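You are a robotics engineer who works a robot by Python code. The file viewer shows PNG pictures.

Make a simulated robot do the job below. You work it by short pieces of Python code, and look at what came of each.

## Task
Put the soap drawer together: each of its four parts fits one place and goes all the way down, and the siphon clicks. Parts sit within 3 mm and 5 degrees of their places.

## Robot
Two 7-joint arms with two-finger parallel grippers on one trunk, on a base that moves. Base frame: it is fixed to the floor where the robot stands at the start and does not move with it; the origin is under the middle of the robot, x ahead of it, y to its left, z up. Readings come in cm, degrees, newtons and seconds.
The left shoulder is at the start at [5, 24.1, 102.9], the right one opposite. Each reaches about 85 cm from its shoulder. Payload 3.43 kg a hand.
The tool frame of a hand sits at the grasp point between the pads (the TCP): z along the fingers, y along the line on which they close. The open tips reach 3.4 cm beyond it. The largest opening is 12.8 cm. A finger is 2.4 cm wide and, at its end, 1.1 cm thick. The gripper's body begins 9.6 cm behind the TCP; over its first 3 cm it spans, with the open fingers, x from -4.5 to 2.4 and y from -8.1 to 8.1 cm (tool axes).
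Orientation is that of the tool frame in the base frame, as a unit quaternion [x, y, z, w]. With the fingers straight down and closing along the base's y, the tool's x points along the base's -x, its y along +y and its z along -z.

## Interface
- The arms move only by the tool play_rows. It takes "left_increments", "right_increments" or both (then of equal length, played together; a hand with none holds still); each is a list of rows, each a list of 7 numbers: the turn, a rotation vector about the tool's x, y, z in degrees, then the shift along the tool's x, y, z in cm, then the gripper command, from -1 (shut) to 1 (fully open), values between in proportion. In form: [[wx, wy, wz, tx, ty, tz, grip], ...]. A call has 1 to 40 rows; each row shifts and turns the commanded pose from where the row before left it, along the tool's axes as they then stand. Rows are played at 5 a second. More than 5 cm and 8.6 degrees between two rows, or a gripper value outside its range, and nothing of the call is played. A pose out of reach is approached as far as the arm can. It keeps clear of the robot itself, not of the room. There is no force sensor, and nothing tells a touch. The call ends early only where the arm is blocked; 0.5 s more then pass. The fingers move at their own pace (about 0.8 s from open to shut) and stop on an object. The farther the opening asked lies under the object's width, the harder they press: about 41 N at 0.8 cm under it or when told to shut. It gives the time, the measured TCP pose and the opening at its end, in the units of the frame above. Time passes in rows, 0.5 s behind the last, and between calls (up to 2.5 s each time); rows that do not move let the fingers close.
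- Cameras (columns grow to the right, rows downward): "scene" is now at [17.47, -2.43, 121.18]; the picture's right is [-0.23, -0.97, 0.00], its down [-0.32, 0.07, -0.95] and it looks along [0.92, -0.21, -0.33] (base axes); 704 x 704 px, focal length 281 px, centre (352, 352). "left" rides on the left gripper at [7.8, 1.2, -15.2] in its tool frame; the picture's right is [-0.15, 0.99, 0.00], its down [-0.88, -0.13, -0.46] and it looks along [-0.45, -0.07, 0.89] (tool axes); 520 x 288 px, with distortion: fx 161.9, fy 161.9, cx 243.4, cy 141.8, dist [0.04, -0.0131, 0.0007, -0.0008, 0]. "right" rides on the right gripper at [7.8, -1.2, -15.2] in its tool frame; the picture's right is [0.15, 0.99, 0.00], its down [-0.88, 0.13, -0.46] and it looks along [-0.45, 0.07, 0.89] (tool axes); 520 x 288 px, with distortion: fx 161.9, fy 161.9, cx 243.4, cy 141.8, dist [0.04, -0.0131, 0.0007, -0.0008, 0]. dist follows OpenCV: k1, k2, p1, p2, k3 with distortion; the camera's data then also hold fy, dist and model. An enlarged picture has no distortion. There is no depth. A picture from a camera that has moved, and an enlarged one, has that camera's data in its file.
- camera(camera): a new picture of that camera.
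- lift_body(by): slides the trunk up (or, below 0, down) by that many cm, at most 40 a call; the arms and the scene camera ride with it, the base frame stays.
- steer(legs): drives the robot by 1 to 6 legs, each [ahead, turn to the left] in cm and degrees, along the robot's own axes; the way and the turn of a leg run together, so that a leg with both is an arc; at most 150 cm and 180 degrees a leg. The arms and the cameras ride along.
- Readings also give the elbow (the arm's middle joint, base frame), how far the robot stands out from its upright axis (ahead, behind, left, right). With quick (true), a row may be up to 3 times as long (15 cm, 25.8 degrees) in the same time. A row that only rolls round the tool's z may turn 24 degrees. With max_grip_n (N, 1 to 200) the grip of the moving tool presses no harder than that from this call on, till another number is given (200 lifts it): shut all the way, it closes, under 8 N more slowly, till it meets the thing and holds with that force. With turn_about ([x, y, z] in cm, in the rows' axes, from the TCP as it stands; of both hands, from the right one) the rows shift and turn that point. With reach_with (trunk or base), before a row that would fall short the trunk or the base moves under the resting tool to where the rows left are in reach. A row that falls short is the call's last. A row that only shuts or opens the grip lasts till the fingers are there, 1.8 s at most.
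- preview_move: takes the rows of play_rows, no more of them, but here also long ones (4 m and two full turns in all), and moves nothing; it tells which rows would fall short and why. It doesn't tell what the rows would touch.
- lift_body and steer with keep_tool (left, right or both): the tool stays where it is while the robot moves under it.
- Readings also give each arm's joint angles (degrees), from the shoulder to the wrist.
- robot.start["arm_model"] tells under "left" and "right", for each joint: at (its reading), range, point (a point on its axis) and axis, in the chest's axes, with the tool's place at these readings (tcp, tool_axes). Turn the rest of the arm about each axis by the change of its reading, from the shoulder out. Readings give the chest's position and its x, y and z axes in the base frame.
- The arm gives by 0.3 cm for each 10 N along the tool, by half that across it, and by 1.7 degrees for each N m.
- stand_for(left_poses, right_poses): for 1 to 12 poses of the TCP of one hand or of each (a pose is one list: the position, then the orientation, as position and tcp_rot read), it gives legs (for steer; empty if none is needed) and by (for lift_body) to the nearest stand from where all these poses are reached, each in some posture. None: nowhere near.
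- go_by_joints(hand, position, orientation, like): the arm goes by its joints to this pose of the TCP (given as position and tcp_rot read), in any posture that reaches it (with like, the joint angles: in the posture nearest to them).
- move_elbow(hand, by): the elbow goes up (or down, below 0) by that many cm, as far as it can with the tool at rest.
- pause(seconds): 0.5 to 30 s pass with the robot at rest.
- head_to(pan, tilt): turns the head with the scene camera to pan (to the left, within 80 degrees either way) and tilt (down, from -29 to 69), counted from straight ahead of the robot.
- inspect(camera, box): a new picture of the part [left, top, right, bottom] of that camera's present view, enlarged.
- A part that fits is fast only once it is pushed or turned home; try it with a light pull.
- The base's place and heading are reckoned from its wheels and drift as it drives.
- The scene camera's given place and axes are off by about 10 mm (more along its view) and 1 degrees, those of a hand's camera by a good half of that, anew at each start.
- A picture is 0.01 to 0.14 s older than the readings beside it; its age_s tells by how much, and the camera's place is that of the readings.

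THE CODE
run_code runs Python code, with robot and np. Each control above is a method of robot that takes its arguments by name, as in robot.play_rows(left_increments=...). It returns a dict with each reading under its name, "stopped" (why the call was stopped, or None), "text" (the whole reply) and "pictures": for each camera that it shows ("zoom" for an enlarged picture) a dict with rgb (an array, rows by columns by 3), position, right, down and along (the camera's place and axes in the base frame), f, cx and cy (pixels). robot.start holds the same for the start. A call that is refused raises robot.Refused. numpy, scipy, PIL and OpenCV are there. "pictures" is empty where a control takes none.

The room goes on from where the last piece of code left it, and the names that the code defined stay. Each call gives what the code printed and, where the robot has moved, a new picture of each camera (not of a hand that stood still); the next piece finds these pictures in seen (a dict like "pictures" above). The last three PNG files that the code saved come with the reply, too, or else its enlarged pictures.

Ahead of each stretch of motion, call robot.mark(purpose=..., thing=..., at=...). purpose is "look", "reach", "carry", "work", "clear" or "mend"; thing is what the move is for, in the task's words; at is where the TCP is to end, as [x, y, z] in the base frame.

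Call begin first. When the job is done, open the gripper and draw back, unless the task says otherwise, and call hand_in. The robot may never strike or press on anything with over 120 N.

Request:
begin()

```text
The code runs in /workdir/runs/start0.
clock: 0.0
left_position: [43.77, 4.61, 113.25]
left_tcp_rot: [-0.001, 1.0, 0.0, 0.0]
left_gripper_width: 12.79
left_joint angles: [131.0, 8.1, -89.3, 58.5, 123.6, -115.2, 58.4]
left_elbow: [28.17, 26.24, 123.21]
right_position: [37.01, -23.82, 115.9]
right_tcp_rot: [0.0, 1.0, -0.001, 0.0]
right_gripper_width: 12.8
right_joint angles: [-17.2, 146.7, 51.2, 82.2, 143.6, -109.2, 37.3]
right_elbow: [14.03, -39.63, 128.08]
trunk travel left (down, up): [-20.0, 20.1]
robot x, y, heading: [-0.07, 0.01, -0.0]
stands out: [48.5, 28.0, 32.8, 47.3]
chest position: [0.07, -0.0, 102.89]
chest axes: [[1.0, 0.0, 0.0], [0.0, 1.0, 0.0], [0.0, 0.0, 1.0]]
head pan, tilt: [-13.1, 19.0]
at 0 s; pictures: scene, right, left
```

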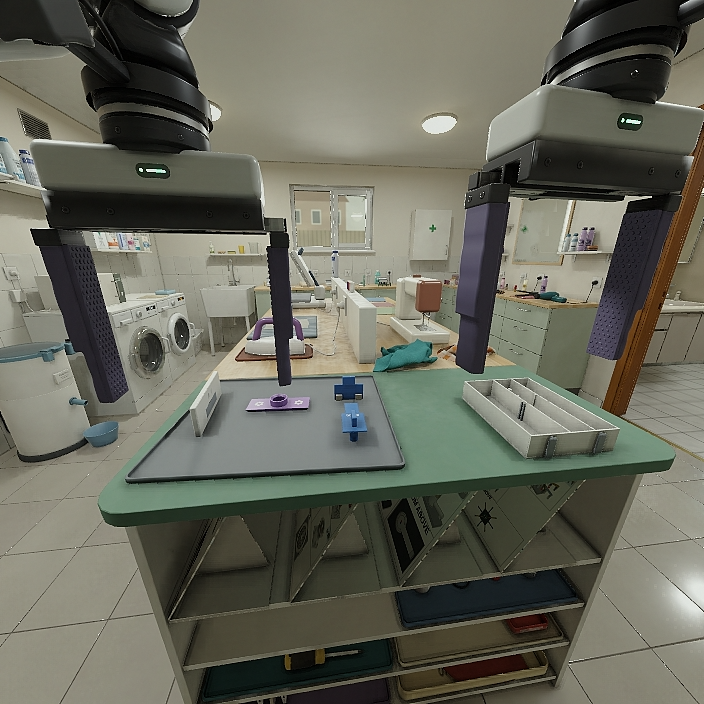

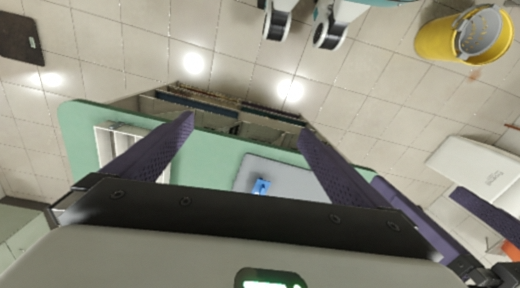

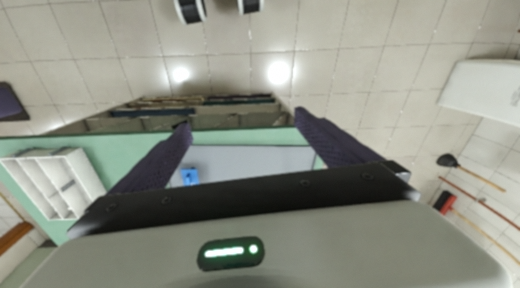

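```python
import json
print(robot.start.keys())
p=robot.start['pictures']['scene']
print({k:v for k,v in p.items() if k!='rgb'})
print(robot.start['arm_model'])
from PIL import Image
def ins(cam,box,name):
    r=robot.inspect(camera=cam,box=box)
    z=r['pictures']['zoom']
    Image.fromarray(z['rgb']).save(name)
    print(name,z['rgb'].shape,{k:v for k,v in z.items() if k!='rgb'})
    return z
z1=ins('scene',[170,340,410,480],'a.png')
z2=ins('scene',[450,340,640,480],'b.png')
z3=ins('scene',[310,355,400,445],'c.png')
```

```text
dict_keys(['stopped', 'text', 'clock', 'left_position', 'left_tcp_rot', 'left_gripper_width', 'left_joint angles', 'left_elbow', 'right_position', 'right_tcp_rot', 'right_gripper_width', 'right_joint angles', 'right_elbow', 'trunk travel left (down, up)', 'robot x, y, heading', 'stands out', 'chest position', 'chest axes', 'head pan, tilt', 'pictures', 'arm_model'])
{'position': array([ 17.47,  -2.43, 121.18]), 'right': array([-0.2262, -0.9741,  0.    ]), 'down': array([-0.3176,  0.0737, -0.9453]), 'along': array([ 0.9209, -0.2138, -0.3261]), 'f': 281.0, 'cx': 352.0, 'cy': 352.0, 'age_s': 0.063}
{'left': {'at': [130.95, 8.12, -89.34, 58.52, 123.57, -115.17, 58.36], 'range': [[-66.0, 170.0], [-23.0, 147.0], [-147.0, 147.0], [2.0, 144.0], [-164.0, 164.0], [-115.0, 115.0], [-172.0, 172.0]], 'point': [[5.0, 17.67, 0.0], [5.0, 24.11, 0.0], [11.95, 25.43, 6.03], [28.38, 26.51, 20.32], [34.11, 20.39, 25.4], [43.79, 4.67, 34.07], [43.79, 4.67, 28.57]], 'axis': [[0.0, -1.0, 0.0], [-0.6554, 0.0, 0.7553], [-0.7477, -0.1412, -0.6488], [0.6566, -0.0115, -0.7541], [-0.4749, 0.7705, -0.4252], [-0.8513, -0.5246, 0.0], [0.0001, -0.0001, 1.0]], 'slides': [False, False, False, False, False, False, False], 'tcp': [43.79, 4.67, 10.47], 'tool_axes': [[-1.0, 0.0, 0.0001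], [0.0, 1.0, 0.0001], [-0.0001, 0.0001, -1.0]]}, 'right': {'at': [-17.24, 146.67, 51.23, 82.24, 143.64, -109.18, 37.31], 'range': [[-66.0, 170.0], [-23.0, 147.0], [-147.0, 147.0], [2.0, 144.0], [-164.0, 164.0], [-115.0, 115.0], [-172.0, 172.0]], 'point': [[5.0, -17.68, 0.0], [5.0, -24.12, 0.0], [7.3, -29.22, 7.42], [14.13, -39.84, 25.19], [21.64, -35.62, 29.87], [36.97, -23.97, 36.58], [36.98, -23.97, 31.08]], 'axis': [[0.0, -1.0, 0.0], [-0.9551, 0.0, 0.2964], [0.2476, -0.5494, 0.798], [-0.6427, 0.5232, 0.5596], [0.7518, 0.5714, 0.3292], [0.605, -0.7962, 0.0003], [0.0007, 0.0002, -1.0]], 'slides': [False, False, False, False, False, False, False], 'tcp': [36.99, -23.96, 12.98], 'tool_axes': [[-1.0, 0.0014, -0.0007], [0.0014, 1.0, 0.0002], [0.0007, 0.0002, -1.0]]}}
a.png (704, 704, 3) {'position': array([ 17.47,  -2.43, 121.18]), 'right': array([-0.2262, -0.9741,  0.    ]), 'down': array([-0.3176,  0.0737, -0.9453]), 'along': array([ 0.9209, -0.2138, -0.3261]), 'f': 824.4, 'cx': 533.9, 'cy': 181.9, 'age_s': 0.063}
b.png (704, 704, 3) {'position': array([ 17.47,  -2.43, 121.18]), 'right': array([-0.2262, -0.9741,  0.    ]), 'down': array([-0.3176,  0.0737, -0.9453]), 'along': array([ 0.9209, -0.2138, -0.3261]), 'f': 1041.3, 'cx': -363.1, 'cy': 137.1, 'age_s': 0.063}
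c.png (704, 704, 3) {'position': array([ 17.47,  -2.43, 121.18]), 'right': array([-0.2262, -0.9741,  0.    ]), 'down': array([-0.3176,  0.0737, -0.9453]), 'along': array([ 0.9209, -0.2138, -0.3261]), 'f': 2198.4, 'cx': 328.5, 'cy': -23.5, 'age_s': 0.063}
at 0 s; pictures: a.png, b.png, c.png
```

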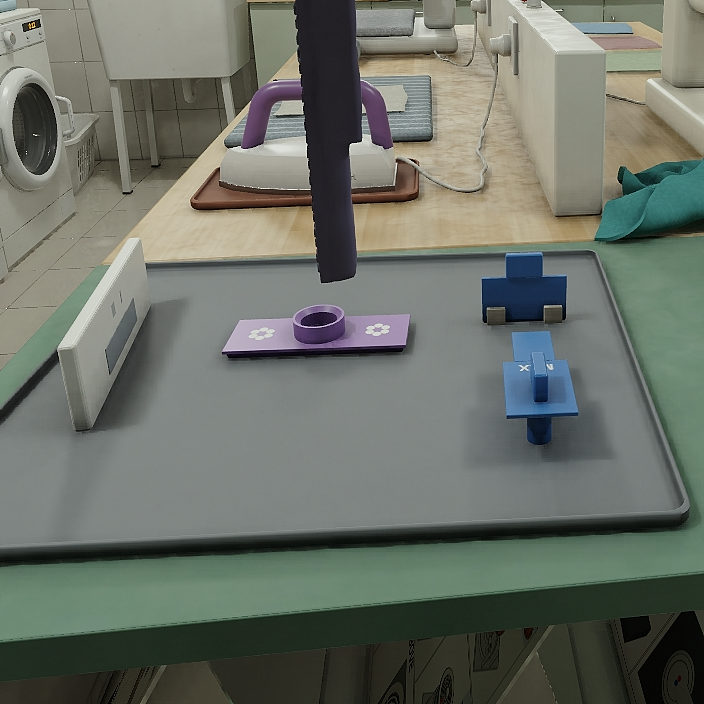

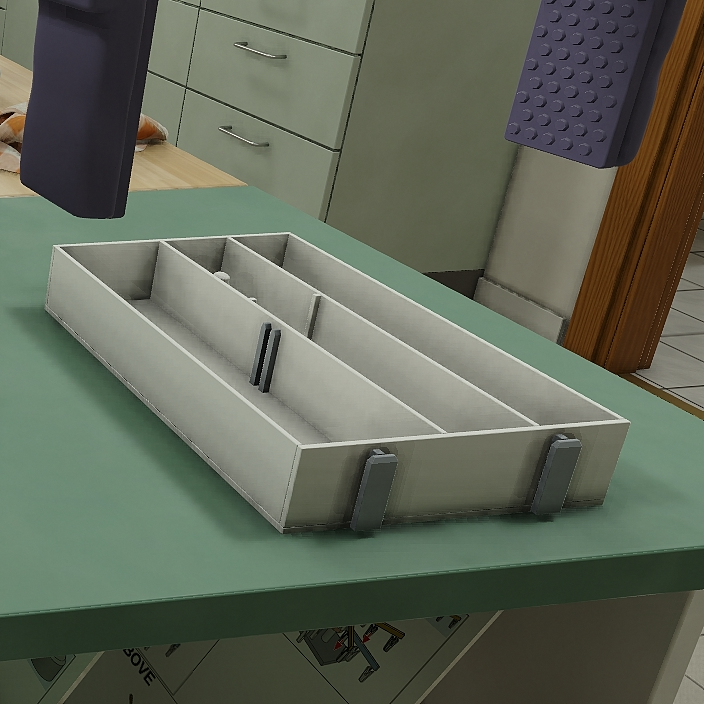

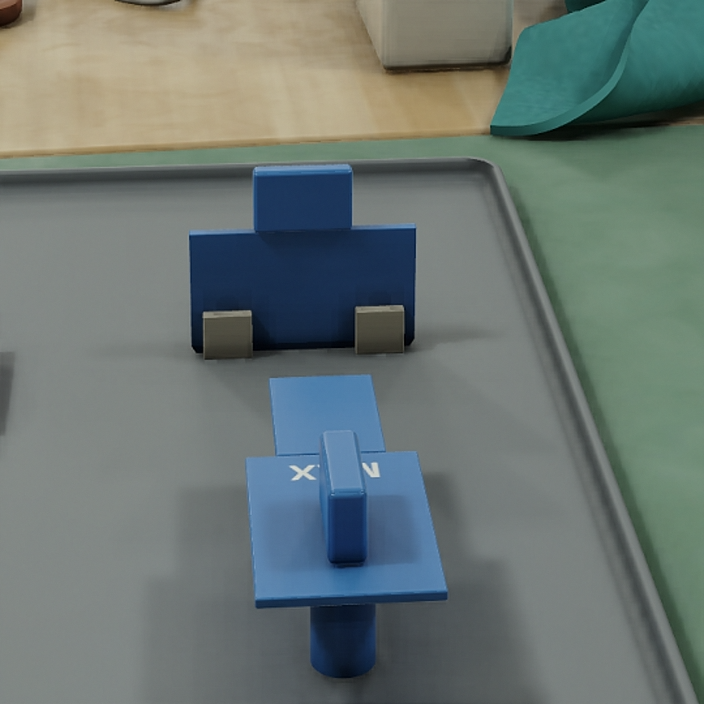

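```python
z4=ins('scene',[165,355,255,445],'a.png')
z5=ins('scene',[235,355,325,445],'b.png')
z6=ins('scene',[460,350,560,450],'c.png')
```

```text
a.png (704, 704, 3) {'position': array([ 17.47,  -2.43, 121.18]), 'right': array([-0.2262, -0.9741,  0.    ]), 'down': array([-0.3176,  0.0737, -0.9453]), 'along': array([ 0.9209, -0.2138, -0.3261]), 'f': 2198.4, 'cx': 1462.8, 'cy': -23.5, 'age_s': 0.063}
b.png (704, 704, 3) {'position': array([ 17.47,  -2.43, 121.18]), 'right': array([-0.2262, -0.9741,  0.    ]), 'down': array([-0.3176,  0.0737, -0.9453]), 'along': array([ 0.9209, -0.2138, -0.3261]), 'f': 2198.4, 'cx': 915.2, 'cy': -23.5, 'age_s': 0.063}
c.png (704, 704, 3) {'position': array([ 17.47,  -2.43, 121.18]), 'right': array([-0.2262, -0.9741,  0.    ]), 'down': array([-0.3176,  0.0737, -0.9453]), 'along': array([ 0.9209, -0.2138, -0.3261]), 'f': 1978.5, 'cx': -760.3, 'cy': 14.1, 'age_s': 0.063}
at 0 s; pictures: a.png, b.png, c.png
```

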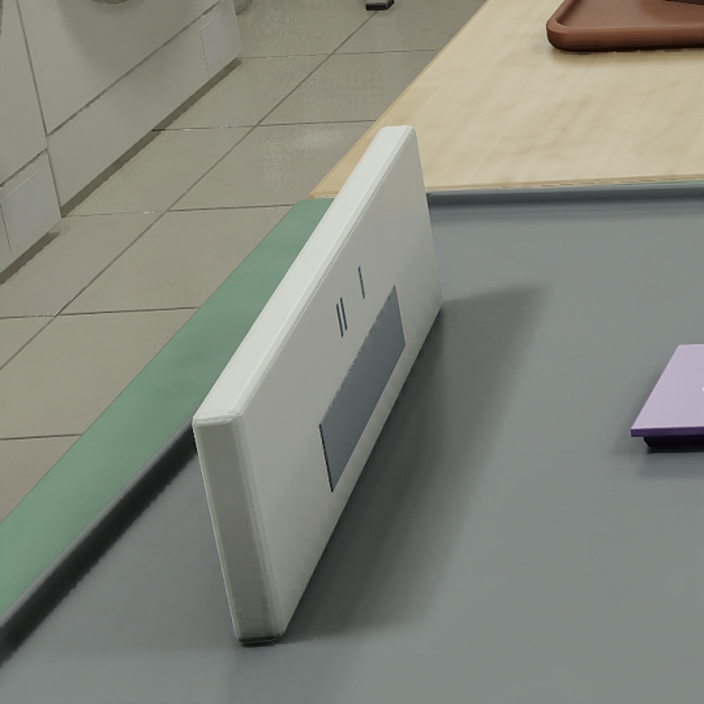

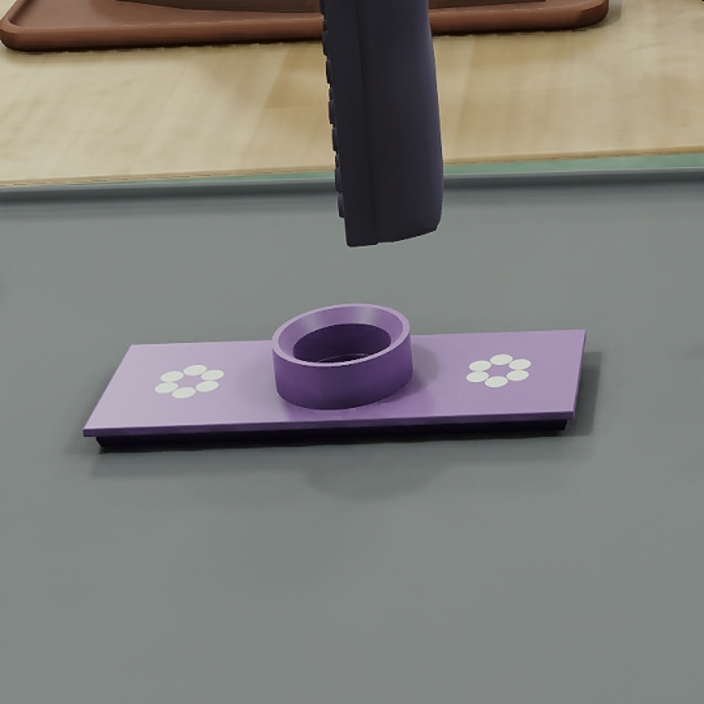

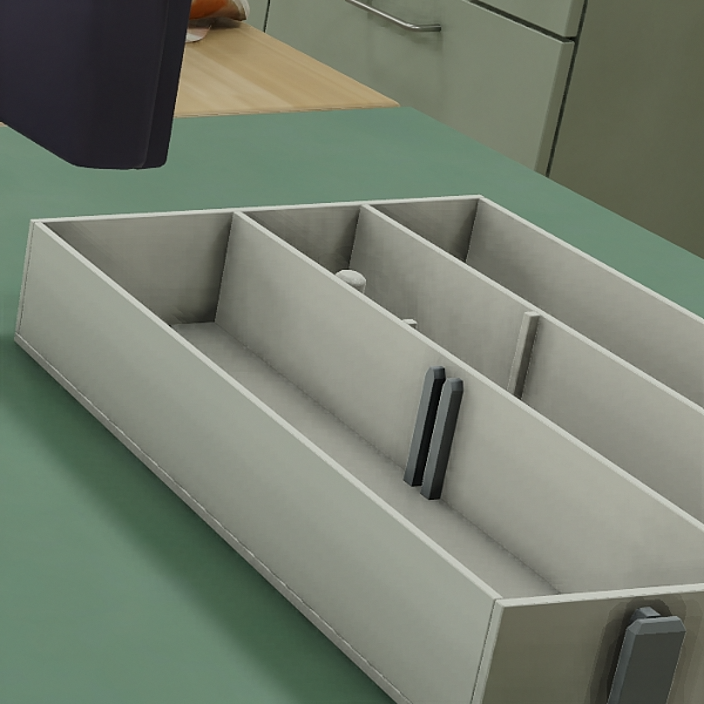

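```python
z7=ins('scene',[525,385,625,485],'a.png')
z8=ins('right',[60,90,200,230],'b.png')
z9=ins('left',[0,120,120,240],'c.png')
```

```text
a.png (704, 704, 3) {'position': array([ 17.47,  -2.43, 121.18]), 'right': array([-0.2262, -0.9741,  0.    ]), 'down': array([-0.3176,  0.0737, -0.9453]), 'along': array([ 0.9209, -0.2138, -0.3261]), 'f': 1978.5, 'cx': -1217.9, 'cy': -232.3, 'age_s': 0.063}
b.png (289, 520, 3) {'position': array([ 29.23, -25.13, 131.13]), 'right': array([-1.467e-01,  9.891e-01,  8.000e-04]), 'down': array([0.8805, 0.1303, 0.4559]), 'along': array([ 0.4508,  0.0676, -0.89  ]), 'f': 337.8, 'cx': 489.9, 'cy': 107.4, 'age_s': 0.077}
c.png (289, 520, 3) {'position': array([ 35.86,   5.87, 128.51]), 'right': array([ 1.476e-01,  9.890e-01, -8.000e-04]), 'down': array([ 0.8806, -0.1311,  0.4555]), 'along': array([ 0.4504, -0.068 , -0.8903]), 'f': 398.6, 'cx': 700.6, 'cy': 52.8, 'age_s': 0.085}
at 0 s; pictures: a.png, b.png, c.png
```

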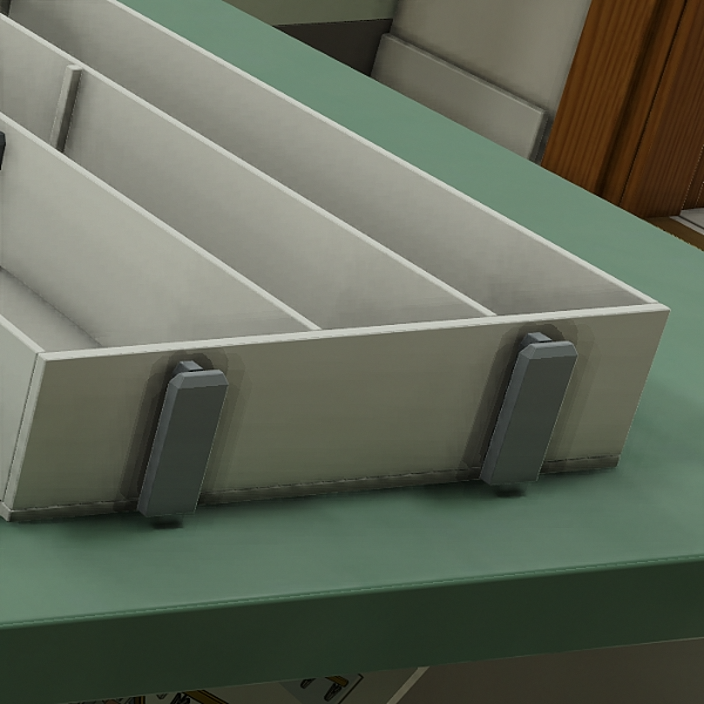

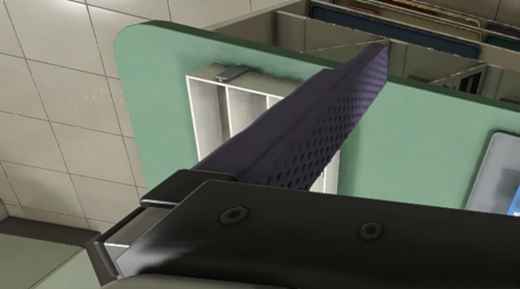

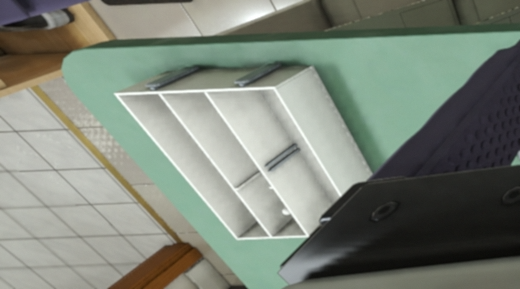

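```python
import cv2
from scipy.spatial.transform import Rotation as R
np.set_printoptions(precision=2,suppress=True,linewidth=150)
def ray(p,u,v):
    if 'dist' in p and p['dist'] is not None:
        K=np.array([[p['f'],0,p['cx']],[0,p.get('fy',p['f']),p['cy']],[0,0,1]])
        x,y=cv2.undistortPoints(np.array([[[u,v]]],float),K,np.array(p['dist'],float))[0,0]
    else:
        x=(u-p['cx'])/p['f'];y=(v-p['cy'])/p['f']
    d=np.array(p['along'])+x*np.array(p['right'])+y*np.array(p['down'])
    return np.array(p['position'],float),d/np.linalg.norm(d)
def onz(p,u,v,z):
    o,d=ray(p,u,v);return o+d*(z-o[2])/d[2]
def tri(*obs):
    A=np.zeros((3,3));b=np.zeros(3);rs=[ray(*o) for o in obs]
    for o,d in rs:
        M=np.eye(3)-np.outer(d,d);A+=M;b+=M@o
    X=np.linalg.solve(A,b)
    return X,np.array([np.linalg.norm(np.cross(X-o,d)) for o,d in rs])
def proj(p,X):
    X=np.atleast_2d(X)-p['position']
    c=np.stack([X@p['right'],X@p['down'],X@p['along']],1)
    if 'dist' in p and p['dist'] is not None:
        K=np.array([[p['f'],0,p['cx']],[0,p.get('fy',p['f']),p['cy']],[0,0,1]])
        return cv2.projectPoints(c,np.zeros(3),np.zeros(3),K,np.array(p['dist'],float))[0][:,0]
    return c[:,:2]/c[:,2:]*p['f']+[p['cx'],p['cy']]
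print(tri((z7,37,353),(z9,275,88)))
print(tri((z7,670,307),(z9,114,94),(z8,186,76)))
print(tri((z7,670,307),(z9,114,94)))
print(tri((z7,670,307),(z8,186,76)))
print(tri((z9,114,94),(z8,186,76)))
print(tri((z6,481,196),(z9,236,238)))
print('bottom',tri((z7,5,520),(z9,313,66)))
print({k:v for k,v in robot.start['pictures']['left'].items() if k!='rgb'})
z10=ins('right',[225,140,305,200],'a.png')
z11=ins('left',[155,140,235,200],'b.png')
```

```text
(array([ 52.16, -43.8 ,  90.8 ]), array([0.45, 0.45]))
(array([ 50.07, -60.9 ,  91.33]), array([0.67, 0.53, 0.55]))
(array([ 50.36, -62.46,  90.53]), array([0.48, 0.48]))
(array([ 50.77, -61.93,  90.18]), array([0.47, 0.47]))
(array([ 49.67, -59.29,  92.87]), array([0.09, 0.09]))
(array([ 73.52, -63.95,  90.85]), array([0.65, 0.65]))
bottom (array([ 52.21, -44.18,  85.52]), array([0.51, 0.51]))
{'position': array([ 35.86,   5.87, 128.51]), 'right': array([ 0.15,  0.99, -0.  ]), 'down': array([ 0.88, -0.13,  0.46]), 'along': array([ 0.45, -0.07, -0.89]), 'f': 161.9, 'cx': 243.4, 'cy': 141.8, 'fy': 161.9, 'dist': array([ 0.04, -0.01,  0.  , -0.  ,  0.  ]), 'model': 'radial', 'age_s': 0.085}
a.png (289, 520, 3) {'position': array([ 29.23, -25.13, 131.13]), 'right': array([-0.15,  0.99,  0.  ]), 'down': array([0.88, 0.13, 0.46]), 'along': array([ 0.45,  0.07, -0.89]), 'f': 784.7, 'cx': 155.8, 'cy': 8.5, 'age_s': 0.077}
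b.png (289, 520, 3) {'position': array([ 35.86,   5.87, 128.51]), 'right': array([ 0.15,  0.99, -0.  ]), 'down': array([ 0.88, -0.13,  0.46]), 'along': array([ 0.45, -0.07, -0.89]), 'f': 784.7, 'cx': 491.7, 'cy': 8.5, 'age_s': 0.085}
at 0 s; pictures: a.png, b.png
```

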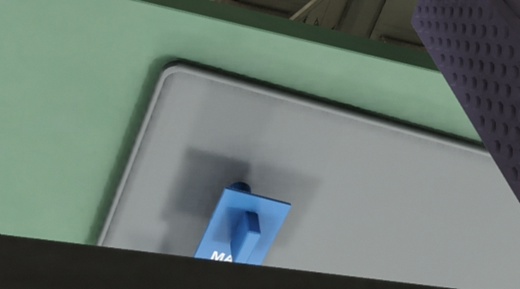

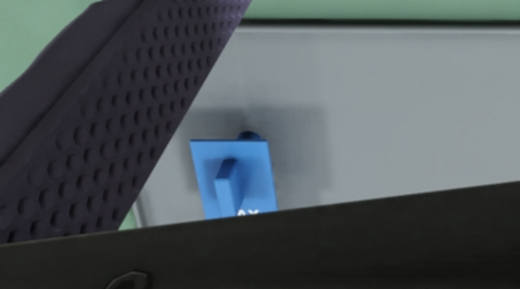

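```python
print('siphon near-left',tri((z3,255,601),(z10,291,204),(z11,267,141)))
print('siphon near-right',tri((z3,447,593),(z10,225,185),(z11,191,141)))
print('siphon near-left',tri((z10,291,204),(z11,267,141)))
print('siphon near-right',tri((z10,225,185),(z11,191,141)))
zt=85.5
print('drawer top',[onz(z2,u,v,90.8) for u,v in [(298,446),(630,421),(290,233),(54,245)]])
print('lane front',[onz(z2,u,v,90.8) for u,v in [(443,434),(538,426)]],'back',[onz(z2,u,v,90.8) for u,v in [(161,240),(229,236)]])
print('drawer bottom',[onz(z2,u,v,zt) for u,v in [(282,532),(603,503),(45,308)]])
print('rails top',[onz(z7,u,v,90.4) for u,v in [(198,372),(549,343)]])
print('guides',[onz(z6,u,v,90.3) for u,v in [(436,368),(455,379)]], 'rib',onz(z6,533,313,90.8),'post',onz(z6,350,275,90))
zt=85.8
print('panel bottom',[onz(z4,u,v,zt) for u,v in [(240,645),(282,642),(442,308)]])
print('lid',[onz(z5,u,v,zt+.8) for u,v in [(83,430),(574,412),(586,330),(132,345)]])
print('divider bottom',[onz(z3,u,v,zt) for u,v in [(194,351),(415,346),(204,359),(404,352)]])
print('siphon tube bottom',onz(z3,343,677,zt))
print('tray',[onz(robot.start['pictures']['scene'],u,v,zt+.5) for u,v in [(126,481),(406,467),(372,375),(215,379)]])
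print('table',[onz(robot.start['pictures']['scene'],u,v,85.5) for u,v in [(100,512),(676,459),(540,366)]])
```

```text
siphon near-left (array([ 62.2 , -11.21,  90.27]), array([0.73, 0.76, 0.49]))
siphon near-right (array([ 61.52, -15.79,  90.16]), array([0.67, 0.64, 0.44]))
siphon near-left (array([ 61.72, -11.32,  91.42]), array([0.39, 0.39]))
siphon near-right (array([ 61.1 , -15.8 ,  91.21]), array([0.29, 0.29]))
drawer top [array([ 51.68, -43.02,  90.8 ]), array([ 49.66, -60.85,  90.8 ]), array([ 72.6 , -62.58,  90.8 ]), array([ 74.6 , -45.15,  90.8 ])]
lane front [array([ 50.89, -50.72,  90.8 ]), array([ 50.36, -55.94,  90.8 ])] back [array([ 73.64, -52.89,  90.8 ]), array([ 73.14, -58.  ,  90.8 ])]
drawer bottom [array([ 51.88, -43.57,  85.5 ]), array([ 49.96, -61.6 ,  85.5 ]), array([ 75.31, -45.69,  85.5 ])]
rails top [array([ 50.61, -46.91,  90.4 ]), array([ 49.56, -56.84,  90.4 ])]
guides [array([ 62.83, -51.67,  90.3 ]), array([ 62.11, -51.7 ,  90.3 ])] rib [ 64.45 -56.81  90.8 ] post [ 69.49 -54.36  90.  ]
panel bottom [array([72.26, 17.78, 85.8 ]), array([72.15, 16.74, 85.8 ]), array([91.31, 16.42, 85.8 ])]
lid [array([79.91,  8.86, 86.6 ]), array([77.63, -5.66, 86.6 ]), array([82.83, -6.49, 86.6 ]), array([85.14,  7.96, 86.6 ])]
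divider bottom [array([ 81.43, -12.72,  85.8 ]), array([ 80.11, -19.92,  85.8 ]), array([ 80.82, -12.95,  85.8 ]), array([ 79.79, -19.46,  85.8 ])]
siphon tube bottom [ 63.62 -13.53  85.8 ]
tray [array([61.39, 25.26, 86.3 ]), array([ 54.04, -20.57,  86.3 ]), array([ 93.44, -26.38,  86.3 ]), array([101.18,  20.01,  86.3 ])]
table [array([56.39, 26.54, 85.5 ]), array([ 45.51, -70.5 ,  85.5 ]), array([ 89.53, -84.83,  85.5 ])]
at 0 s; pictures: none, as the robot has not moved
```

```python
za=ins('right',[220,0,420,110],'a.png')
zb=ins('left',[130,0,330,110],'b.png')
zc=ins('scene',[100,480,680,704],'c.png')
S=robot.start['pictures']
print([onz(S['right'],u,v,5) for u,v in [(277,40),(328,50),(380,8)]])
print([onz(S['left'],u,v,5) for u,v in [(190,24),(250,14)]])
print([onz(S['scene'],u,v,0) for u,v in [(560,686)]])
print([onz(S['right'],u,v,0) for u,v in [(178,81),(300,114)]])
print([onz(S['left'],u,v,0) for u,v in [(135,96),(272,93)]])
```

```text
a.png (289, 520, 3) {'position': array([ 29.23, -25.13, 131.13]), 'right': array([-0.15,  0.99,  0.  ]), 'down': array([0.88, 0.13, 0.46]), 'along': array([ 0.45,  0.07, -0.89]), 'f': 430.4, 'cx': 61.9, 'cy': 370.2, 'age_s': 0.077}
b.png (289, 520, 3) {'position': array([ 35.86,   5.87, 128.51]), 'right': array([ 0.15,  0.99, -0.  ]), 'down': array([ 0.88, -0.13,  0.46]), 'along': array([ 0.45, -0.07, -0.89]), 'f': 427.2, 'cx': 293.5, 'cy': 368.9, 'age_s': 0.085}
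c.png (704, 704, 3) {'position': array([ 17.47,  -2.43, 121.18]), 'right': array([-0.23, -0.97,  0.  ]), 'down': array([-0.32,  0.07, -0.95]), 'along': array([ 0.92, -0.21, -0.33]), 'f': 341.1, 'cx': 305.9, 'cy': 276.7, 'age_s': 0.063}
[array([15.7 , -4.74,  5.  ]), array([16.46, 30.39,  5.  ]), array([-8.79, 52.76,  5.  ])]
[array([ 12.86, -24.  ,   5.  ]), array([13.35, 13.19,  5.  ])]
[array([ 48.9 , -73.25,   0.  ])]
[array([ 51.76, -71.64,   0.  ]), array([63.  , 27.66,  0.  ])]
[array([ 49.54, -80.32,   0.  ]), array([62.37, 24.07,  0.  ])]
at 0 s; pictures: a.png, b.png, c.png
```

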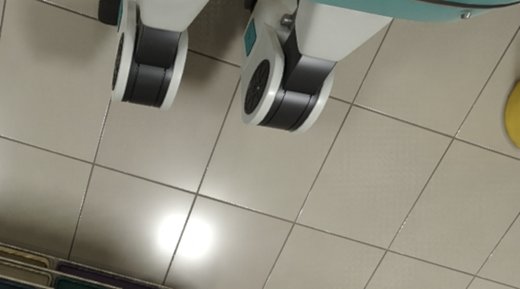

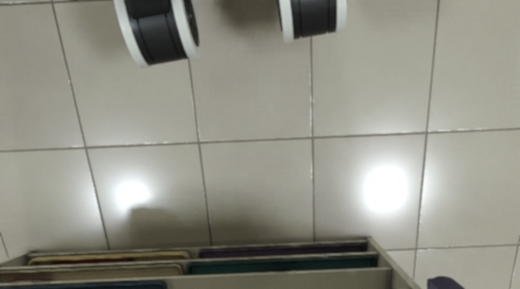

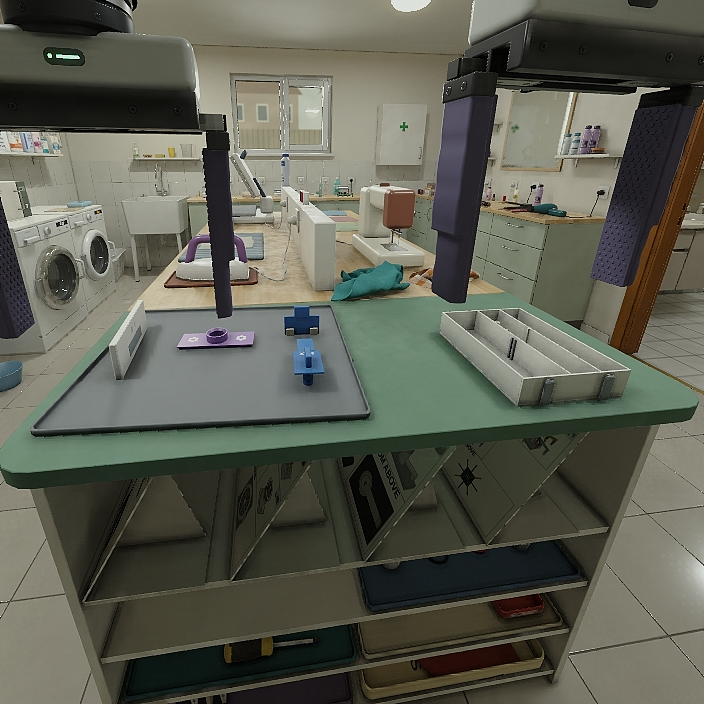

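```python
print(tri((za,142,105),(zb,165,62)), tri((za,280,130),(zb,312,38)))
def Rdown(yaw,tilt=0):
    # fingers down; yaw 0: tool x = -base x (camera on the robot's side). tilt>0 : fingers point away from the camera side (about tool y)
    return R.from_euler('z',yaw,degrees=True)*R.from_quat([0,1,0,0])*R.from_euler('y',-tilt,degrees=True)
def pose(p,yaw,tilt=0): return list(map(float,p))+list(map(float,Rdown(yaw,tilt).as_quat()))
print(Rdown(0,20).as_matrix())
def sf(**k):
    try:
        r=robot.stand_for(**k);print(r['text'])
    except Exception as e: print('err',e)
sf(right_poses=[pose([64,-13.5,95],-8),pose([70,-54.5,95],174)])
sf(right_poses=[pose([81,-16,93],80),pose([62,-48,95],84)])
sf(right_poses=[pose([81,-16,93],80),pose([62,-48,95],84),pose([81,1,90],80),pose([57,-53,95],-6),pose([64,-13.5,95],-8),pose([70,-54.5,95],174)])
sf(right_poses=[pose([81,-16,93],80),pose([62,-48,95],84),pose([81,1,90],80),pose([57,-53,95],-6),pose([64,-13.5,95],-8),pose([70,-54.5,95],174),pose([82,17,93],0),pose([50,-52,93],-96)])
sf(left_poses=[pose([82,17,93],0),pose([50,-52,93],-96)])
```

```text
(array([ 20.49, -12.61,  45.66]), array([0.05, 0.05])) (array([21.07, 10.86, 48.  ]), array([0.2, 0.2]))
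[[-0.94  0.    0.34]
 [ 0.    1.    0.  ]
 [-0.34  0.   -0.94]]
legs: [[0.0, -18.4], [23.72, 0.0], [0.0, 18.4]]
by: 20.0
legs: [[0.0, 14.0], [30.92, 0.0], [0.0, -14.0]]
by: 0.0
legs: [[22.5, 0.0], [0.0, 30.0]]
by: 10.0
legs: [[0.0, 14.0], [30.92, 0.0], [0.0, 1.0]]
by: 10.0
legs: [[0.0, -45.0], [31.82, 0.0], [0.0, 15.0]]
by: 10.0
at 0 s; pictures: scene
```

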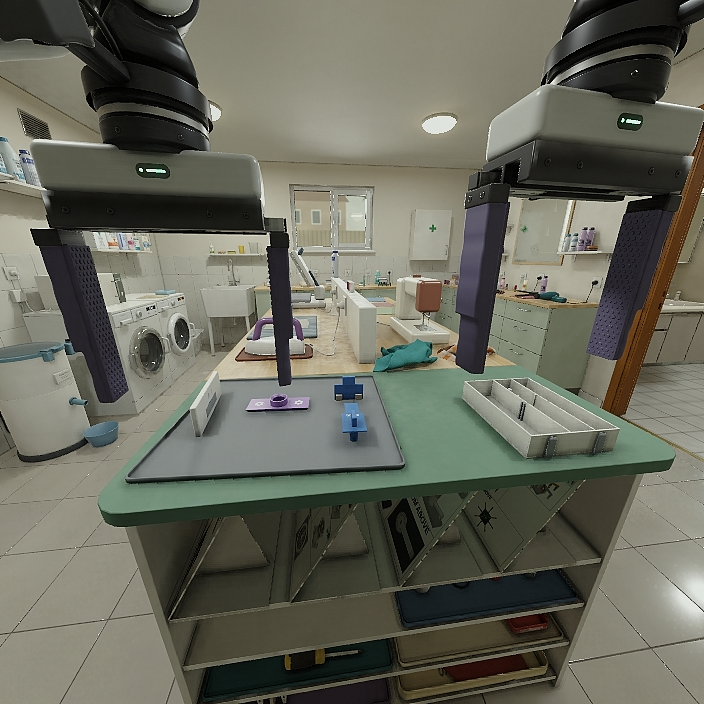

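```python
from scipy.optimize import least_squares
AM=robot.start['arm_model']
def fk(side,q,full=False):
    m=AM[side];Rm=np.eye(3);t=np.zeros(3);pts=[]
    for i in range(7):
        a=np.array(m['axis'][i]);a=a/np.linalg.norm(a);p=np.array(m['point'][i])
        pts.append(Rm@p+t)
        Ri=R.from_rotvec(a*np.radians(q[i]-m['at'][i])).as_matrix()
        t=Rm@(p-Ri@p)+t;Rm=Rm@Ri
    P=Rm@np.array(m['tcp'])+t;T=Rm@np.array(m['tool_axes']).T
    return (P,T,np.array(pts)) if full else (P,T)
for s in ['left','right']:
    m=AM[s];p=np.array(m['point'])
    print(s,np.linalg.norm(p[3]-p[1]),np.linalg.norm(p[5]-p[3]),np.linalg.norm(p[5]-m['tcp']))
    for e in [2,10,20,30,45,60,90,120,144]:
        q=np.array(m['at']);q[3]=e
        P,T,pts=fk(s,q,True);print(e,np.linalg.norm(pts[5]-pts[1]).round(1),end='; ')
    print()
def ik(side,P,Rt,q0,stand=(0,0,0,102.9),w=0.002):
    x,y,h,z=stand
    Rb=R.from_euler('z',h,degrees=True)
    Pc=Rb.inv().apply(np.array(P)-[x,y,z]);Rc=(Rb.inv()*Rt).as_matrix()
    rg=np.array(AM[side]['range']);q0=np.clip(q0,rg[:,0]+.6,rg[:,1]-.6)
    def f(q):
        p,T=fk(side,q)
        return np.r_[p-Pc,20*R.from_matrix(T@Rc.T).as_rotvec(),w*(q-q0)]
    r=least_squares(f,q0,bounds=(rg[:,0]+.5,rg[:,1]-.5))
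    return r.x,np.linalg.norm(r.fun[:6])
print(fk('right',[0,0,0,0,0,0,0],True))
print(fk('right',[0,20,0,90,0,0,0],True))
```

```text
left 31.069065000414803 30.058546205696643 23.6
2 61.1; 10 61.1; 20 60.8; 30 60.0; 45 57.9; 60 54.8; 90 46.0; 120 34.0; 144 22.7; 
right 31.06463262296852 30.05419438281452 23.60001059321796
2 61.0; 10 61.1; 20 60.8; 30 59.9; 45 57.9; 60 54.8; 90 46.0; 120 34.0; 144 22.7; 
(array([  5.  , -24.13, -84.59]), array([[-1., -0.,  0.],
       [-0.,  1., -0.],
       [-0., -0., -1.]]), array([[  5.  , -17.68,   0.  ],
       [  5.  , -24.12,   0.  ],
       [  5.  , -24.13,  -9.29],
       [  7.  , -24.13, -31.  ],
       [  5.  , -24.13, -40.6 ],
       [  5.  , -24.13, -60.99],
       [  5.01, -24.14, -66.49]]))
(array([ 60.59, -35.41, -31.  ]), array([[ 0.  ,  0.  ,  1.  ],
       [-0.34,  0.94, -0.  ],
       [-0.94, -0.34,  0.  ]]), array([[  5.  , -17.68,   0.  ],
       [  5.  , -24.12,   0.  ],
       [  5.  , -27.31,  -8.73],
       [  7.  , -34.73, -29.13],
       [ 16.6 , -35.41, -31.01],
       [ 36.99, -35.42, -31.01],
       [ 42.49, -35.42, -31.  ]]))
at 0 s; pictures: none, as the robot has not moved
```

```python
rg=np.array(AM['right']['range'])
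q0=np.array(AM['right']['at'])
tasks=[('div pick',[81,-16,95],(80,-100)),('div place',[62.5,-48,96],(84,-96)),('siph pick',[65,-13.5,95],(-8,172)),('siph place',[69,-54.4,96],(174,-6)),
('lid pick',[81,1,90],(81,-9,-99)),('lid place',[57.5,-53.7,95],(-6,-96,84)),('panel pick',[82,17,95],(0,)),('panel place',[50,-52,95],(-96,))]
for stand in [(24.5,4.3,20,120.9),(23,4,20,122.9),(25,0,20,122.9)]:
    print(stand)
    for n,P,ys in tasks:
        for y in ys:
            q,e=ik('right',P,Rdown(y),np.array([30,90,30,80,90,-80,0.]),stand,w=0.002)
            print('  ',n,y,q.round(0),round(e,2),'elbow',fk('right',q,True)[2][3].round(0))
print(tri((z4,215,420),(z4,215,420)) if 0 else '')
for z in [92,92.5,93,93.5]: print(z,onz(z4,237,420,z),onz(z4,412,127,z))
```

```text
(24.5, 4.3, 20, 120.9)
   div pick 80 [  44.   53.  -29.   96.   65. -112.  -36.] 0.0 elbow [ 20. -48. -13.]
   div pick -100 [  42.   51.  -25.   96.   62. -114.  143.] 0.0 elbow [ 20. -48. -14.]
   div place 84 [ 45. 126. -75. 105. 110. -62. -86.] 0.0 elbow [ -6. -50.  12.]
   div place -96 [ 22. 131. -69. 105. 126. -49.  85.] 0.0 elbow [ -1. -49.  18.]
   siph pick -8 [  23.   61.  -18.  133.   75. -113.   79.] 0.0 elbow [ 13. -51. -14.]
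   siph pick 172 [  28.   66.  -26.  133.   77. -107. -100.] 0.0 elbow [ 13. -52. -11.]
   siph place 174 [  77.  111.  -86.   88.   90.  -82. -171.] 2.7 elbow [ -4. -54.   2.]
   siph place -6 [ 30. 115. -64.  80. 119. -66.  -9.] 0.0 elbow [  0. -53.  10.]
   lid pick 81 [  52.   30.  -44.   85.   54. -109.  -25.] 0.0 elbow [ 28. -38. -16.]
   lid pick -9 [  47.   24.  -33.   85.   44. -114.   60.] 0.0 elbow [ 27. -36. -18.]
   lid pick -99 [  47.   24.  -33.   85.   44. -114.  150.] 0.0 elbow [ 27. -35. -18.]
   lid place -6 [ 46. 131. -85. 100. 115. -58. -11.] 0.0 elbow [ -8. -49.  13.]
   lid place -96 [ 29. 132. -82. 100. 130. -48.  71.] 0.0 elbow [ -4. -48.  17.]
   lid place 84 [ 55. 130. -87. 100. 109. -63. -98.] 0.0 elbow [-10. -49.  11.]
   panel pick 0 [  66.   -0.  -39.   55.   38. -110.   54.] 0.0 elbow [ 34. -23. -11.]
   panel place -96 [ 35. 142. -93. 112. 126. -43.  68.] 0.0 elbow [ -8. -45.  19.]
(23, 4, 20, 122.9)
   div pick 80 [  44.   51.  -31.   92.   62. -109.  -38.] 0.0 elbow [ 20. -48. -13.]
   div pick -100 [  40.   46.  -22.   92.   55. -114.  138.] 0.0 elbow [ 21. -46. -16.]
   div place 84 [ 39. 122. -73. 103. 111. -58. -85.] 0.0 elbow [ -4. -51.  12.]
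   div place -96 [ 18. 127. -66. 103. 126. -46.  87.] 0.0 elbow [  1. -50.  17.]
   siph pick -8 [  22.   58.  -19.  130.   69. -113.   75.] 0.0 elbow [ 13. -50. -15.]
   siph pick 172 [  28.   65.  -29.  130.   74. -105. -102.] 0.0 elbow [ 13. -52. -12.]
   siph place 174 [  77.  108.  -88.   85.   90.  -79. -171.] 2.57 elbow [ -2. -54.   2.]
   siph place -6 [ 25. 111. -61.  78. 119. -64.  -9.] 0.0 elbow [  2. -54.   9.]
   lid pick 81 [  52.   28.  -44.   80.   52. -105.  -28.] 0.0 elbow [ 28. -37. -16.]
   lid pick -9 [  47.   22.  -34.   80.   42. -111.   57.] 0.0 elbow [ 28. -35. -18.]
   lid pick -99 [  44.   17.  -25.   80.   32. -114.  141.] 0.0 elbow [ 27. -32. -20.]
   lid place -6 [ 41. 127. -85.  99. 117. -53. -10.] 0.0 elbow [ -6. -50.  13.]
   lid place -96 [ 24. 128. -80.  99. 132. -44.  71.] 0.0 elbow [ -2. -50.  16.]
   lid place 84 [ 50. 127. -87.  99. 111. -58. -97.] 0.0 elbow [ -8. -50.  11.]
   panel pick 0 [  67.   -2.  -39.   48.   36. -106.   50.] 0.0 elbow [ 34. -22. -11.]
   panel place -96 [ 28. 137. -92. 111. 131. -37.  67.] 0.0 elbow [ -5. -47.  19.]
(25, 0, 20, 122.9)
   div pick 80 [  45.   48.  -33.   97.   62. -111.  -31.] 0.0 elbow [ 21. -46. -14.]
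   div pick -100 [  42.   44.  -27.   97.   58. -114.  147.] 0.0 elbow [ 22. -45. -16.]
   div place 84 [ 39. 126. -73. 114. 108. -55. -77.] 0.0 elbow [ -5. -50.  13.]
   div place -96 [ 15. 132. -66. 114. 124. -41.  93.] 0.0 elbow [  1. -49.  19.]
   siph pick -8 [  29.   53.  -30.  132.   69. -114.   84.] 0.0 elbow [ 16. -48. -16.]
   siph pick 172 [  34.   57.  -36.  132.   72. -110.  -94.] 0.0 elbow [ 16. -50. -14.]
   siph place 174 [  84.  111.  -93.   92.   90.  -82. -171.] 0.75 elbow [ -4. -54.   1.]
   siph place -6 [ 27. 117. -63.  91. 117. -59.  -1.] 0.0 elbow [  0. -53.  11.]
   lid pick 81 [  53.   23.  -47.   80.   51. -106.  -23.] 0.0 elbow [ 29. -35. -16.]
   lid pick -9 [  48.   18.  -36.   80.   40. -112.   61.] 0.0 elbow [ 28. -32. -19.]
   lid pick -99 [  45.   14.  -29.   80.   33. -114.  147.] 0.0 elbow [ 28. -30. -20.]
   lid place -6 [ 40. 132. -85. 110. 114. -49.  -3.] 0.0 elbow [ -7. -49.  15.]
   lid place -96 [ 21. 133. -80. 110. 131. -38.  76.] 0.0 elbow [ -2. -48.  19.]
   lid place 84 [ 49. 131. -87. 110. 108. -55. -90.] 0.0 elbow [ -9. -49.  12.]
   panel pick 0 [  68.   -8.  -39.   42.   34. -104.   53.] 0.0 elbow [ 34. -19. -10.]
   panel place -96 [ 23. 142. -92. 121. 131. -29.  69.] 0.0 elbow [ -4. -45.  21.]

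92 [72.97 17.01 92.  ] [92.68 16.75 92.  ]
92.5 [72.02 16.67 92.5 ] [91.39 16.42 92.5 ]
93 [71.07 16.34 93.  ] [90.1  16.09 93.  ]
93.5 [70.12 16.01 93.5 ] [88.81 15.76 93.5 ]
at 0 s; pictures: none, as the robot has not moved
```

```python
import time, pickle
def mosaic(cam,box,k=6):
    """stitch enlarged tiles into one pinhole picture; box in the camera's own pixels"""
    W,H=(704,704) if cam=='scene' else (520,288)
    tw,th=W/k,H/k
    l,t,r,b=box
    nx=max(1,int(np.ceil((r-l-tw)/(tw*.92)))+1);ny=max(1,int(np.ceil((b-t-th)/(th*.92)))+1)
    xs=np.linspace(l,r-tw,nx) if nx>1 else [(l+r-tw)/2];ys=np.linspace(t,b-th,ny) if ny>1 else [(t+b-th)/2]
    T=[]
    for y in ys:
        for x in xs:
            x=min(max(x,0),W-tw);y=min(max(y,0),H-th)
            T.append(robot.inspect(camera=cam,box=[int(round(x)),int(round(y)),min(W,int(round(x+tw))),min(H,int(round(y+th)))])['pictures']['zoom'])
    f=(281 if cam=='scene' else 161.9)*k
    x0=min((0-z['cx'])/z['f'] for z in T);x1=max((z['rgb'].shape[1]-z['cx'])/z['f'] for z in T)
    y0=min((0-z['cy'])/z['f'] for z in T);y1=max((z['rgb'].shape[0]-z['cy'])/z['f'] for z in T)
    w,h=int((x1-x0)*f),int((y1-y0)*f);cx,cy=-x0*f,-y0*f
    acc=np.zeros((h,w,3),np.float32);wt=np.zeros((h,w),np.float32)
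    for z in T:
        s=f/z['f'];M=np.array([[s,0,cx-s*z['cx']+.5*s-.5],[0,s,cy-s*z['cy']+.5*s-.5]])
        hh,ww=z['rgb'].shape[:2]
        m=np.minimum.outer(np.minimum(np.arange(hh),np.arange(hh)[::-1]),np.minimum(np.arange(ww),np.arange(ww)[::-1])).astype(np.float32)**2+1e-3
        mw=cv2.warpAffine(m,M,(w,h))
        acc+=cv2.warpAffine(z['rgb'].astype(np.float32),M,(w,h),flags=cv2.INTER_CUBIC,borderMode=cv2.BORDER_REPLICATE)*mw[...,None];wt+=mw
    out={k_:np.array(T[0][k_],float) for k_ in ['position','right','down','along']}
    out.update(rgb=np.clip(acc/np.maximum(wt,1e-6)[...,None],0,255).astype(np.uint8),f=f,cx=cx,cy=cy,cam=cam)
    return out
t0=time.time()
V={}
V['s0']=mosaic('scene',[110,350,690,490])
print(time.time()-t0,V['s0']['rgb'].shape)
Image.fromarray(V['s0']['rgb']).resize((1750,int(1750*V['s0']['rgb'].shape[0]/V['s0']['rgb'].shape[1])),Image.LANCZOS).save('a.png')
```

```text
18.36571455001831 (839, 3479, 3)
at 0 s; pictures: a.png
```

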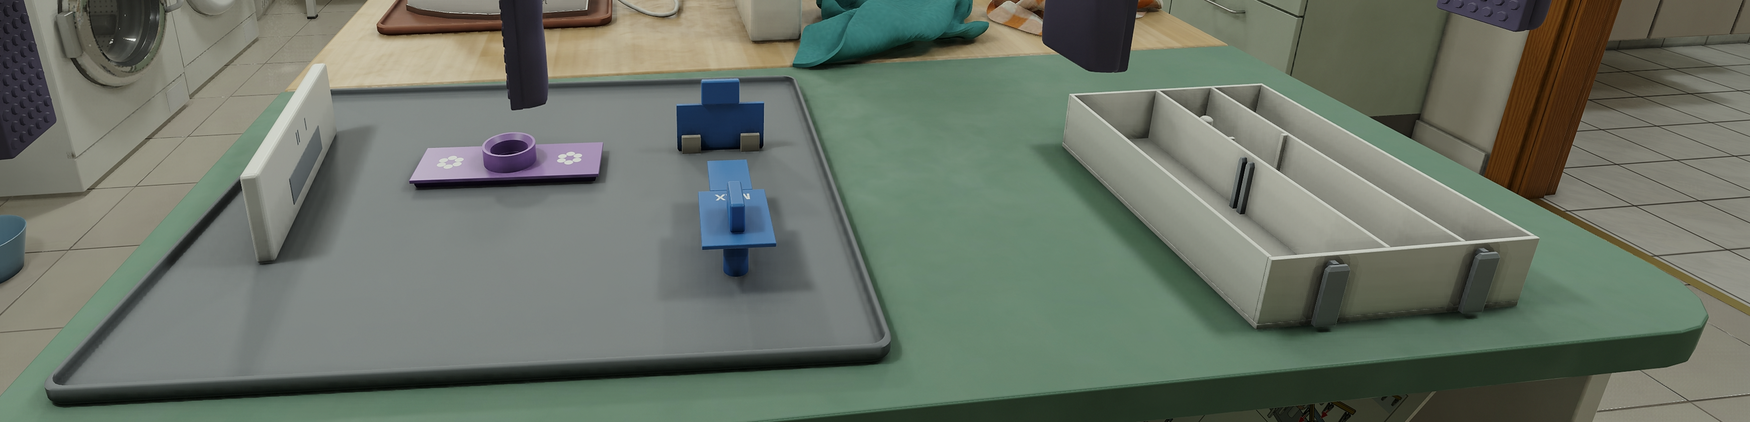

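```python
V['r0']=mosaic('right',[50,90,400,215])
V['l0']=mosaic('left',[0,95,340,225])
def state(r):
    return {k:r[k] for k in r if k not in('pictures','text')}
V['r0']['st']=state(robot.start);V['l0']['st']=state(robot.start);V['s0']['st']=state(robot.start)
robot.mark(purpose='reach',thing='divider',at=[81,-16,94])
r=robot.lift_body(by=19);print(r['text'])
last=r
def save(p,name,w=1600):
    im=Image.fromarray(p['rgb'])
    if im.width>w: im=im.resize((w,int(w*im.height/im.width)),Image.LANCZOS)
    im.save(name)
save(V['r0'],'a.png')
```

```text
clock: 2.9
left_position: [43.84, 4.71, 132.3]
left_tcp_rot: [-0.001, 1.0, 0.0, 0.0]
left_gripper_width: 12.79
left_joint angles: [130.9, 8.1, -89.2, 58.5, 123.5, -115.3, 58.4]
left_elbow: [28.38, 26.42, 141.91]
right_position: [37.03, -23.98, 134.8]
right_tcp_rot: [0.0, 1.0, -0.001, 0.0]
right_gripper_width: 12.8
right_joint angles: [-17.2, 146.7, 51.1, 82.2, 143.7, -109.2, 37.3]
right_elbow: [13.72, -39.49, 147.27]
trunk travel left (down, up): [-39.0, 1.1]
robot x, y, heading: [-0.07, 0.01, -0.0]
stands out: [48.5, 28.0, 32.8, 47.3]
chest position: [-0.05, 0.04, 121.82]
chest axes: [[1.0, 0.0, -0.0001], [0.0, 1.0, 0.0], [0.0001, 0.0, 1.0]]
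head pan, tilt: [-13.1, 19.0]
at 3 s; pictures: scene, right, left, a.png
```

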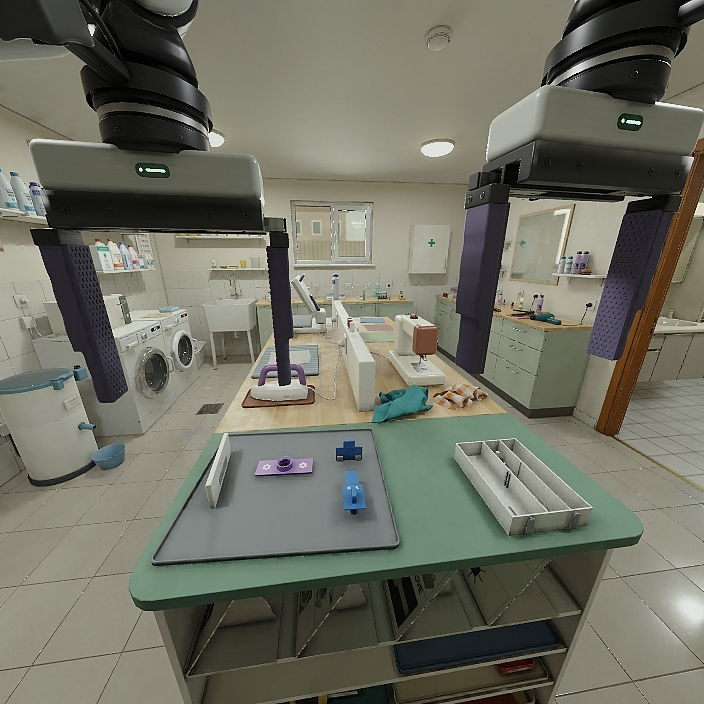

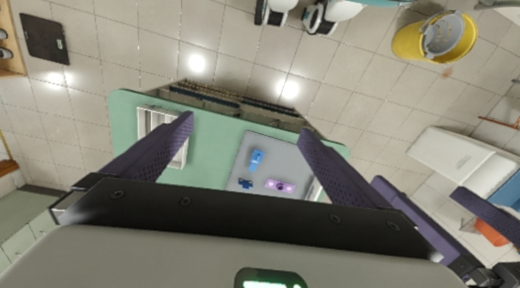

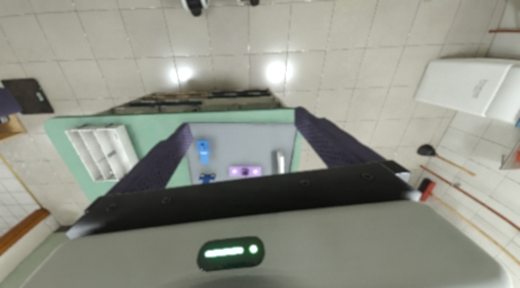

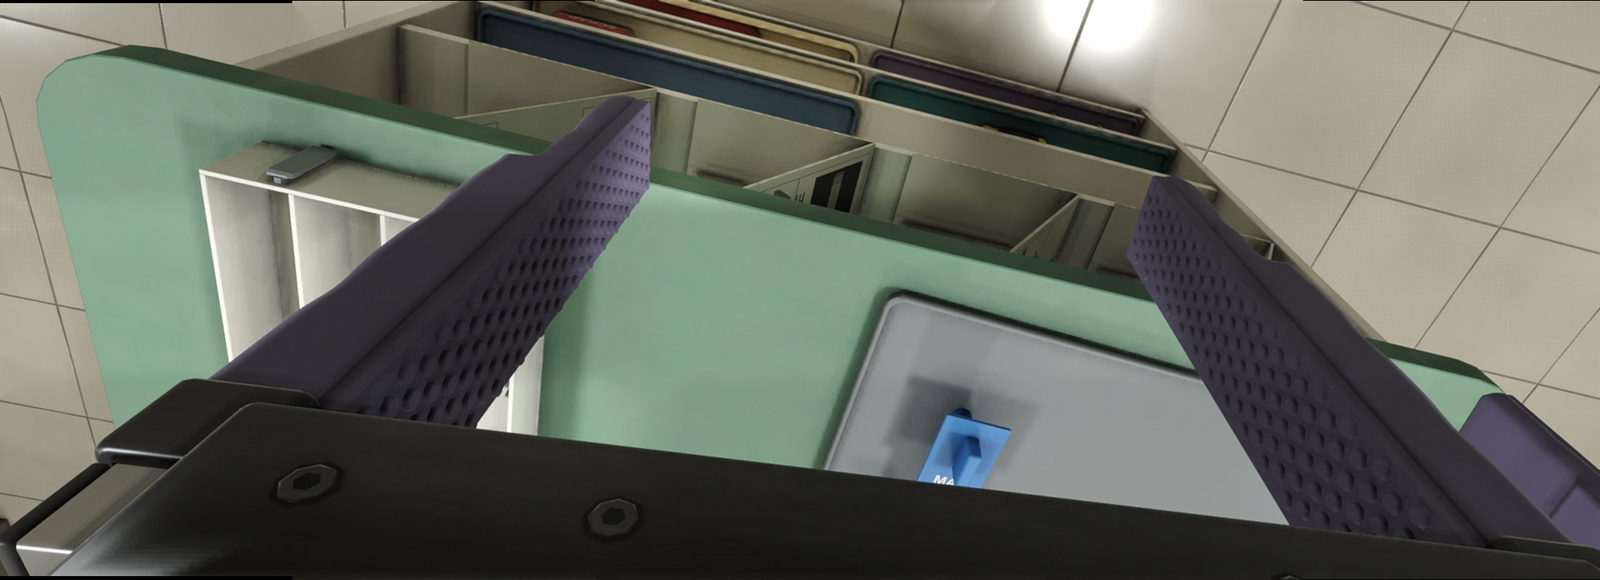

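```python
V['s1']=mosaic('scene',[130,415,650,600]);V['s1']['st']=state(last)
V['r1']=mosaic('right',[105,85,350,205]);V['r1']['st']=state(last)
V['l1']=mosaic('left',[40,110,310,200]);V['l1']['st']=state(last)
def crop(p,box,name=None,s=1,grid=0,pts=None,lines=None):
    l,t,r,b=[int(x) for x in box]
    im=Image.fromarray(p['rgb']).crop((l,t,r,b)).resize((int((r-l)*s),int((b-t)*s)),Image.BICUBIC)
    a=np.array(im)
    if grid:
        for x in range((l//grid+1)*grid,r,grid):
            cv2.line(a,(int((x-l)*s),0),(int((x-l)*s),8),(255,255,0),1);cv2.putText(a,str(x),(int((x-l)*s)+2,20),0,.4,(255,255,0),1)
        for y in range((t//grid+1)*grid,b,grid):
            cv2.line(a,(0,int((y-t)*s)),(8,int((y-t)*s)),(255,255,0),1);cv2.putText(a,str(y),(10,int((y-t)*s)+4),0,.4,(255,255,0),1)
    if pts is not None:
        for u,v in pts: cv2.circle(a,(int(((u-l)*s-.5)*16),int(((v-t)*s-.5)*16)),40,(255,0,0),1,cv2.LINE_AA,4)
    if lines is not None:
        for (u,v),(u2,v2) in lines: cv2.line(a,(int(((u-l)*s-.5)*16),int(((v-t)*s-.5)*16)),(int(((u2-l)*s-.5)*16),int(((v2-t)*s-.5)*16)),(255,0,0),1,cv2.LINE_AA,4)
    if name: Image.fromarray(a).save(name)
    return a
def around(p,X,hw,hh=None):
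    u,v=proj(p,np.array(X,float))[0];hh=hh or hw
    return [int(u-hw),int(v-hh),int(u+hw),int(v+hh)]
for k in ['s1','r1','l1']: print(k,V[k]['rgb'].shape)
b=around(V['s1'],[61,-53,88],460,340);print(b);crop(V['s1'],b,'a.png',1.5,100)
save(V['r1'],'b.png');save(V['l1'],'c.png')
```

```text
s1 (1115, 3119, 3)
r1 (718, 1449, 3)
l1 (539, 1585, 3)
[1851, 72, 2771, 752]
at 3 s; pictures: a.png, b.png, c.png
```

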